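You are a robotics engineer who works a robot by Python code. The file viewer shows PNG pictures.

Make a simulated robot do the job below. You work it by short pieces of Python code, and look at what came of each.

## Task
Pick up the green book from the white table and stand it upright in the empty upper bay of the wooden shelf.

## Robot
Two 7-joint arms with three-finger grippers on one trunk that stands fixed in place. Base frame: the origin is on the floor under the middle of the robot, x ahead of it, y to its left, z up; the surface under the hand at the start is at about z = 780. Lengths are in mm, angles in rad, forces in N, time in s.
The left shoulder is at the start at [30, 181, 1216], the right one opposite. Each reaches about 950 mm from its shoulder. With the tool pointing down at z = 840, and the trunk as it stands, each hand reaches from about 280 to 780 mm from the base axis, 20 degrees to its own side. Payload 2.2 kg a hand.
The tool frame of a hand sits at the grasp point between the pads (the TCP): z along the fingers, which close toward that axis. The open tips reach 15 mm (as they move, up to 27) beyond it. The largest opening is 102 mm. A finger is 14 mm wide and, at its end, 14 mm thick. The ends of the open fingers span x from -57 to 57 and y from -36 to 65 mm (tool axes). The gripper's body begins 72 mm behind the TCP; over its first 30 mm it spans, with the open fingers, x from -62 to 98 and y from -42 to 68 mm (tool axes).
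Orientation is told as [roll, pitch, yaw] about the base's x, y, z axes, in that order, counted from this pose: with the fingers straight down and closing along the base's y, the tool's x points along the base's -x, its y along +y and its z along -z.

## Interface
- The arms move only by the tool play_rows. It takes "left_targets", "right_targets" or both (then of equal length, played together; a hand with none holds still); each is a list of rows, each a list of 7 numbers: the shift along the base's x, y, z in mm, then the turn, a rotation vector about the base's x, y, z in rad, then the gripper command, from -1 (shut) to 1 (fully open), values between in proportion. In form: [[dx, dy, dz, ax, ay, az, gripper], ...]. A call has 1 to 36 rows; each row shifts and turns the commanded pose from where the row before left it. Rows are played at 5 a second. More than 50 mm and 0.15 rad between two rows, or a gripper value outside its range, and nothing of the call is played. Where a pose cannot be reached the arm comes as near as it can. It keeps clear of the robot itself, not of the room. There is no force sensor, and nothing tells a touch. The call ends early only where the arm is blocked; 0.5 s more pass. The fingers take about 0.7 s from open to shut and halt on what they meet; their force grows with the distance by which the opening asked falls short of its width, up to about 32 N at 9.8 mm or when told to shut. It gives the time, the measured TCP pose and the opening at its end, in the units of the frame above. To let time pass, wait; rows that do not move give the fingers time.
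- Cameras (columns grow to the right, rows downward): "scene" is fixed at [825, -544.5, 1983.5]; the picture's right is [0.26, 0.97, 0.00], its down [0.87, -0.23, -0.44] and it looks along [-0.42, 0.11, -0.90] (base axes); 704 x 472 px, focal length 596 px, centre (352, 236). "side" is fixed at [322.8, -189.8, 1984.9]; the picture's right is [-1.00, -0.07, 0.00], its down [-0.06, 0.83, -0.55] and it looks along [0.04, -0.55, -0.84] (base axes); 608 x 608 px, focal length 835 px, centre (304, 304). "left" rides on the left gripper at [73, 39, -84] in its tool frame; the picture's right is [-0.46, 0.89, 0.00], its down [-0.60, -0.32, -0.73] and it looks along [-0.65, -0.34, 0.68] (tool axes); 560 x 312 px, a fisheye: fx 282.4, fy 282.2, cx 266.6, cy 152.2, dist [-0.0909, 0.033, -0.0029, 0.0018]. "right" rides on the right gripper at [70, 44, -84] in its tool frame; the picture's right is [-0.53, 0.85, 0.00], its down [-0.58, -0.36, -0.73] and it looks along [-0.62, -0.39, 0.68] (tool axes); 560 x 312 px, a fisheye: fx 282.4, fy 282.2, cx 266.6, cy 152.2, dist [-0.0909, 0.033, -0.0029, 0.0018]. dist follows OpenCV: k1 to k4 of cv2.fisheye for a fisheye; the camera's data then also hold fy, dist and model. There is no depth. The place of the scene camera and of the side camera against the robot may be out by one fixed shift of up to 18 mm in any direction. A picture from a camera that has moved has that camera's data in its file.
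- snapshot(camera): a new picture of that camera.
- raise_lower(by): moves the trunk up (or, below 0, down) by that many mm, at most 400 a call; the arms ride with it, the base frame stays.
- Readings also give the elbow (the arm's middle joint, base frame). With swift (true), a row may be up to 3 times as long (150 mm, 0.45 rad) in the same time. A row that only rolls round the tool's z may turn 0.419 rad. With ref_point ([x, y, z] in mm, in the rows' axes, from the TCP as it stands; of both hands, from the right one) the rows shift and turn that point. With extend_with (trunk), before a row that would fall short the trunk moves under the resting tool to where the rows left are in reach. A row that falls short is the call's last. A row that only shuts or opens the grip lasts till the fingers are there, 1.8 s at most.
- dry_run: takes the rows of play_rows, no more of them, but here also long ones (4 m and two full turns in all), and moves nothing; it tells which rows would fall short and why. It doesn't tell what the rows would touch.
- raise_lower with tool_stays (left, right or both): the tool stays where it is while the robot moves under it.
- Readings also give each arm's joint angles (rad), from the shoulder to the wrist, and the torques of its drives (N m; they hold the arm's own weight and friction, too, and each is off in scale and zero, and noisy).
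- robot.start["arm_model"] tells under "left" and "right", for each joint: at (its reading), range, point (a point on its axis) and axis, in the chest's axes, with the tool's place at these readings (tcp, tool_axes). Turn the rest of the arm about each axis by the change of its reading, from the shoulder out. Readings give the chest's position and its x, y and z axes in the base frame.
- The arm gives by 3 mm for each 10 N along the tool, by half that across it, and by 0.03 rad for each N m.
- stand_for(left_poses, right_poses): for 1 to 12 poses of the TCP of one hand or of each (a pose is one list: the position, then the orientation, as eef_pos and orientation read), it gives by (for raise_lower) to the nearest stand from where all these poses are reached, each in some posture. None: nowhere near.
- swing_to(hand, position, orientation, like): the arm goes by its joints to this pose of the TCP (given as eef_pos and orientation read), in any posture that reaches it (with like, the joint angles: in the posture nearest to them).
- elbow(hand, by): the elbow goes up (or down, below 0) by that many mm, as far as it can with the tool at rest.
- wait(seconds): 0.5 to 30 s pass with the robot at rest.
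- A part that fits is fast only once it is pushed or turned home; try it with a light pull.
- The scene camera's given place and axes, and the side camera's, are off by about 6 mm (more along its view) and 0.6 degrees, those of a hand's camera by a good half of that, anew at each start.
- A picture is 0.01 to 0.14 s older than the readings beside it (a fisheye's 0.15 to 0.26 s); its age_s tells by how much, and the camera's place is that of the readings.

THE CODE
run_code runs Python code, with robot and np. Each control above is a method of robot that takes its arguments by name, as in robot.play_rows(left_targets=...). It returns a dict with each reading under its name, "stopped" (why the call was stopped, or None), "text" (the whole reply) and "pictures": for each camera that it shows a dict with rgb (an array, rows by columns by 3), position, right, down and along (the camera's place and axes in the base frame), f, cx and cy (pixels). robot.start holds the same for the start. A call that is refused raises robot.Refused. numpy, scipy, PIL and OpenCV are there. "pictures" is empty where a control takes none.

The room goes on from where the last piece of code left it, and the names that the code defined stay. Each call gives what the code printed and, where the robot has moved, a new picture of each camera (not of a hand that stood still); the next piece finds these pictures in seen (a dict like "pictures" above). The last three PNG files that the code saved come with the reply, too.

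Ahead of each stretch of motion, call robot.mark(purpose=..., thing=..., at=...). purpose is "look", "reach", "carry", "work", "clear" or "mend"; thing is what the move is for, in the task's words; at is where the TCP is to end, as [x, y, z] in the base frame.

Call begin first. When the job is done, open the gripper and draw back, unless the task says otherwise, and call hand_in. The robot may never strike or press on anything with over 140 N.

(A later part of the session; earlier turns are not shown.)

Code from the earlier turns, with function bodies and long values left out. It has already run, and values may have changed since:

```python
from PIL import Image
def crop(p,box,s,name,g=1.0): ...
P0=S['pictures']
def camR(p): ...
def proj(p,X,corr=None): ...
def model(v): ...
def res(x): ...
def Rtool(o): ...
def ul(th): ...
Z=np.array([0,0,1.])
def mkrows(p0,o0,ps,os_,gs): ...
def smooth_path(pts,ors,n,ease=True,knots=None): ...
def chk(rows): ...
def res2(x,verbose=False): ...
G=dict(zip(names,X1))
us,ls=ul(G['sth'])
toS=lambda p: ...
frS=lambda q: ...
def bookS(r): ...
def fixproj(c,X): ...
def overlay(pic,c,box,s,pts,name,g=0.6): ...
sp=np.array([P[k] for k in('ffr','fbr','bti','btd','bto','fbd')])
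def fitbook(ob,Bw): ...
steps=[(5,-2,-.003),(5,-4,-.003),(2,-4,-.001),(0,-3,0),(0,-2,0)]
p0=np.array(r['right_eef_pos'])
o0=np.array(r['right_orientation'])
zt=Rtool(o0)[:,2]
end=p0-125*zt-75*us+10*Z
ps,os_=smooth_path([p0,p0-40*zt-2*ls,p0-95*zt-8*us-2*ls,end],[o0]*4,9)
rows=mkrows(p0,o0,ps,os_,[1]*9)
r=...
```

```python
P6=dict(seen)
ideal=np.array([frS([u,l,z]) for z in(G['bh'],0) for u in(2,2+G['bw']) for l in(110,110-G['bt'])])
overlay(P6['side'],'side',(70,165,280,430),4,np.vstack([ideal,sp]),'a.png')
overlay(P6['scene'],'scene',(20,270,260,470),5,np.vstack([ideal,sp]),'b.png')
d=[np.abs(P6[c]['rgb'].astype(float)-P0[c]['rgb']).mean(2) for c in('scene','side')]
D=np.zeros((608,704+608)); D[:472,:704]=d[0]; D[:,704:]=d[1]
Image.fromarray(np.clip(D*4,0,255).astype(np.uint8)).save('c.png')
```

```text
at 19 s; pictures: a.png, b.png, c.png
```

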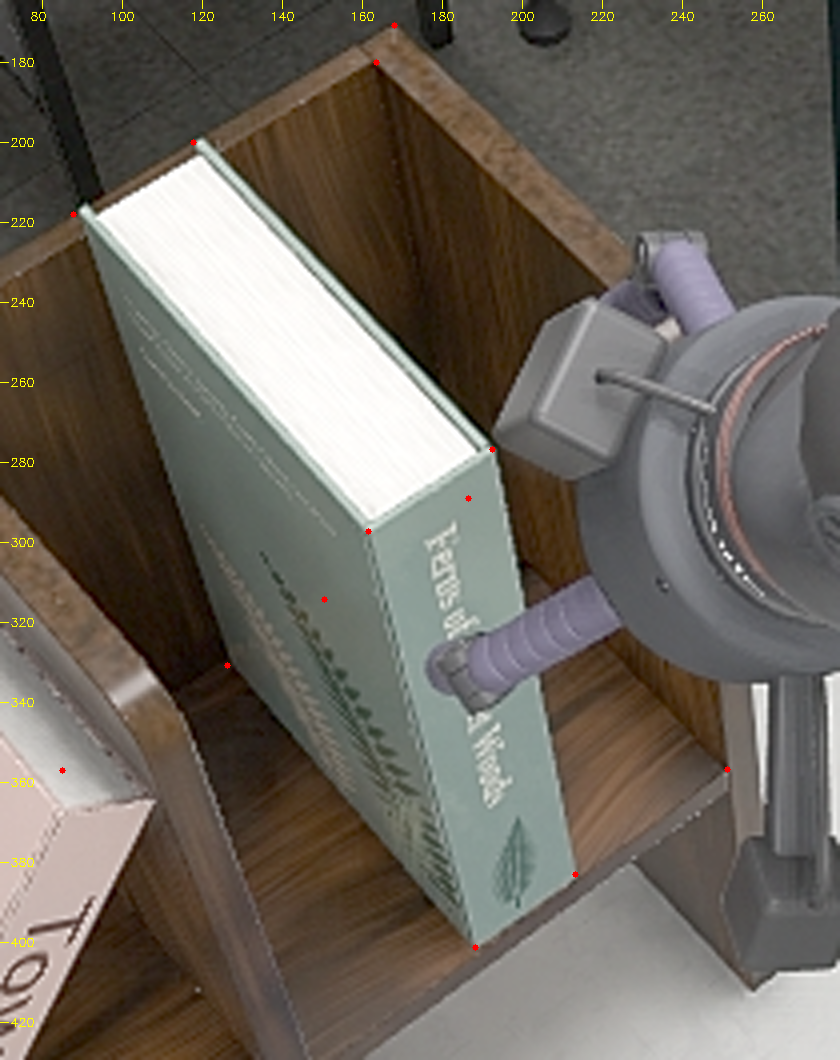

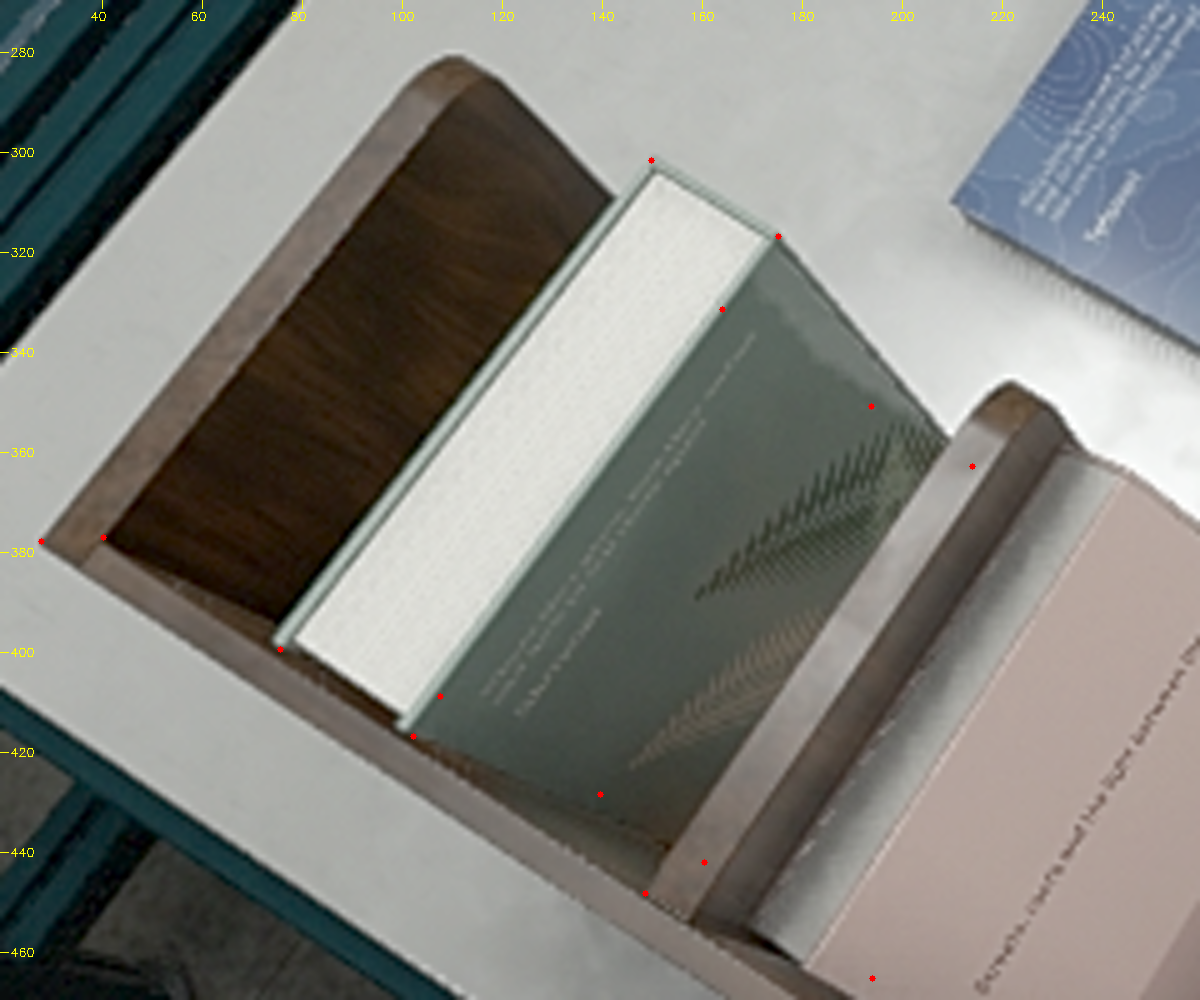

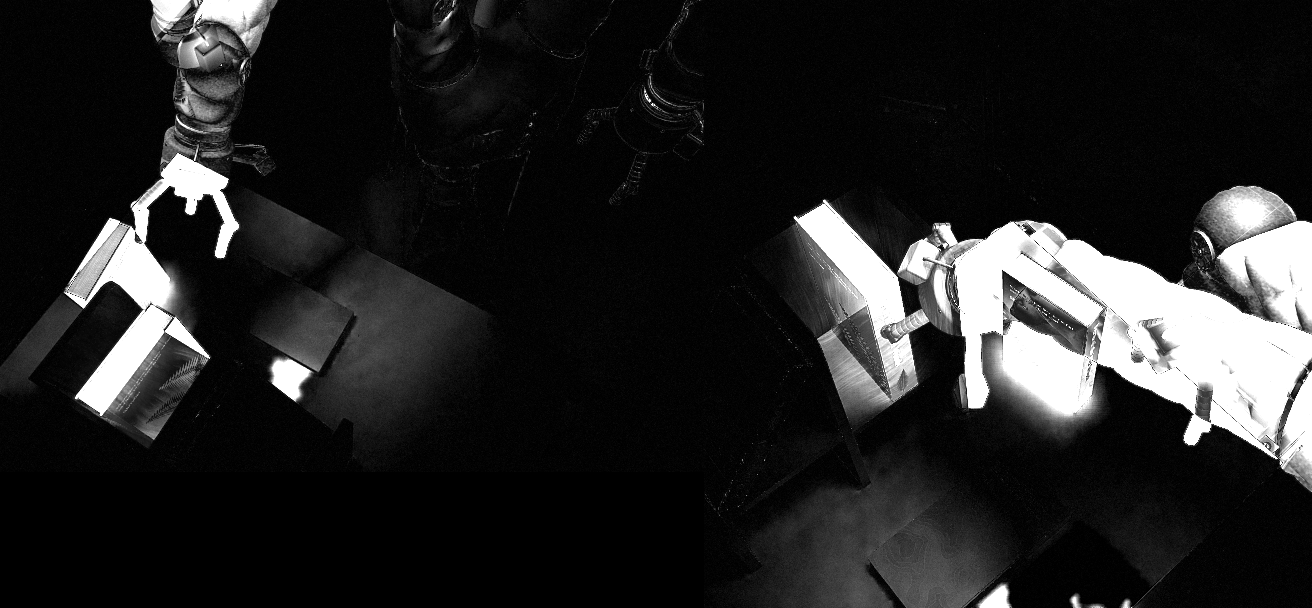

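Request:
hand_in()

```text
Handed in.
```

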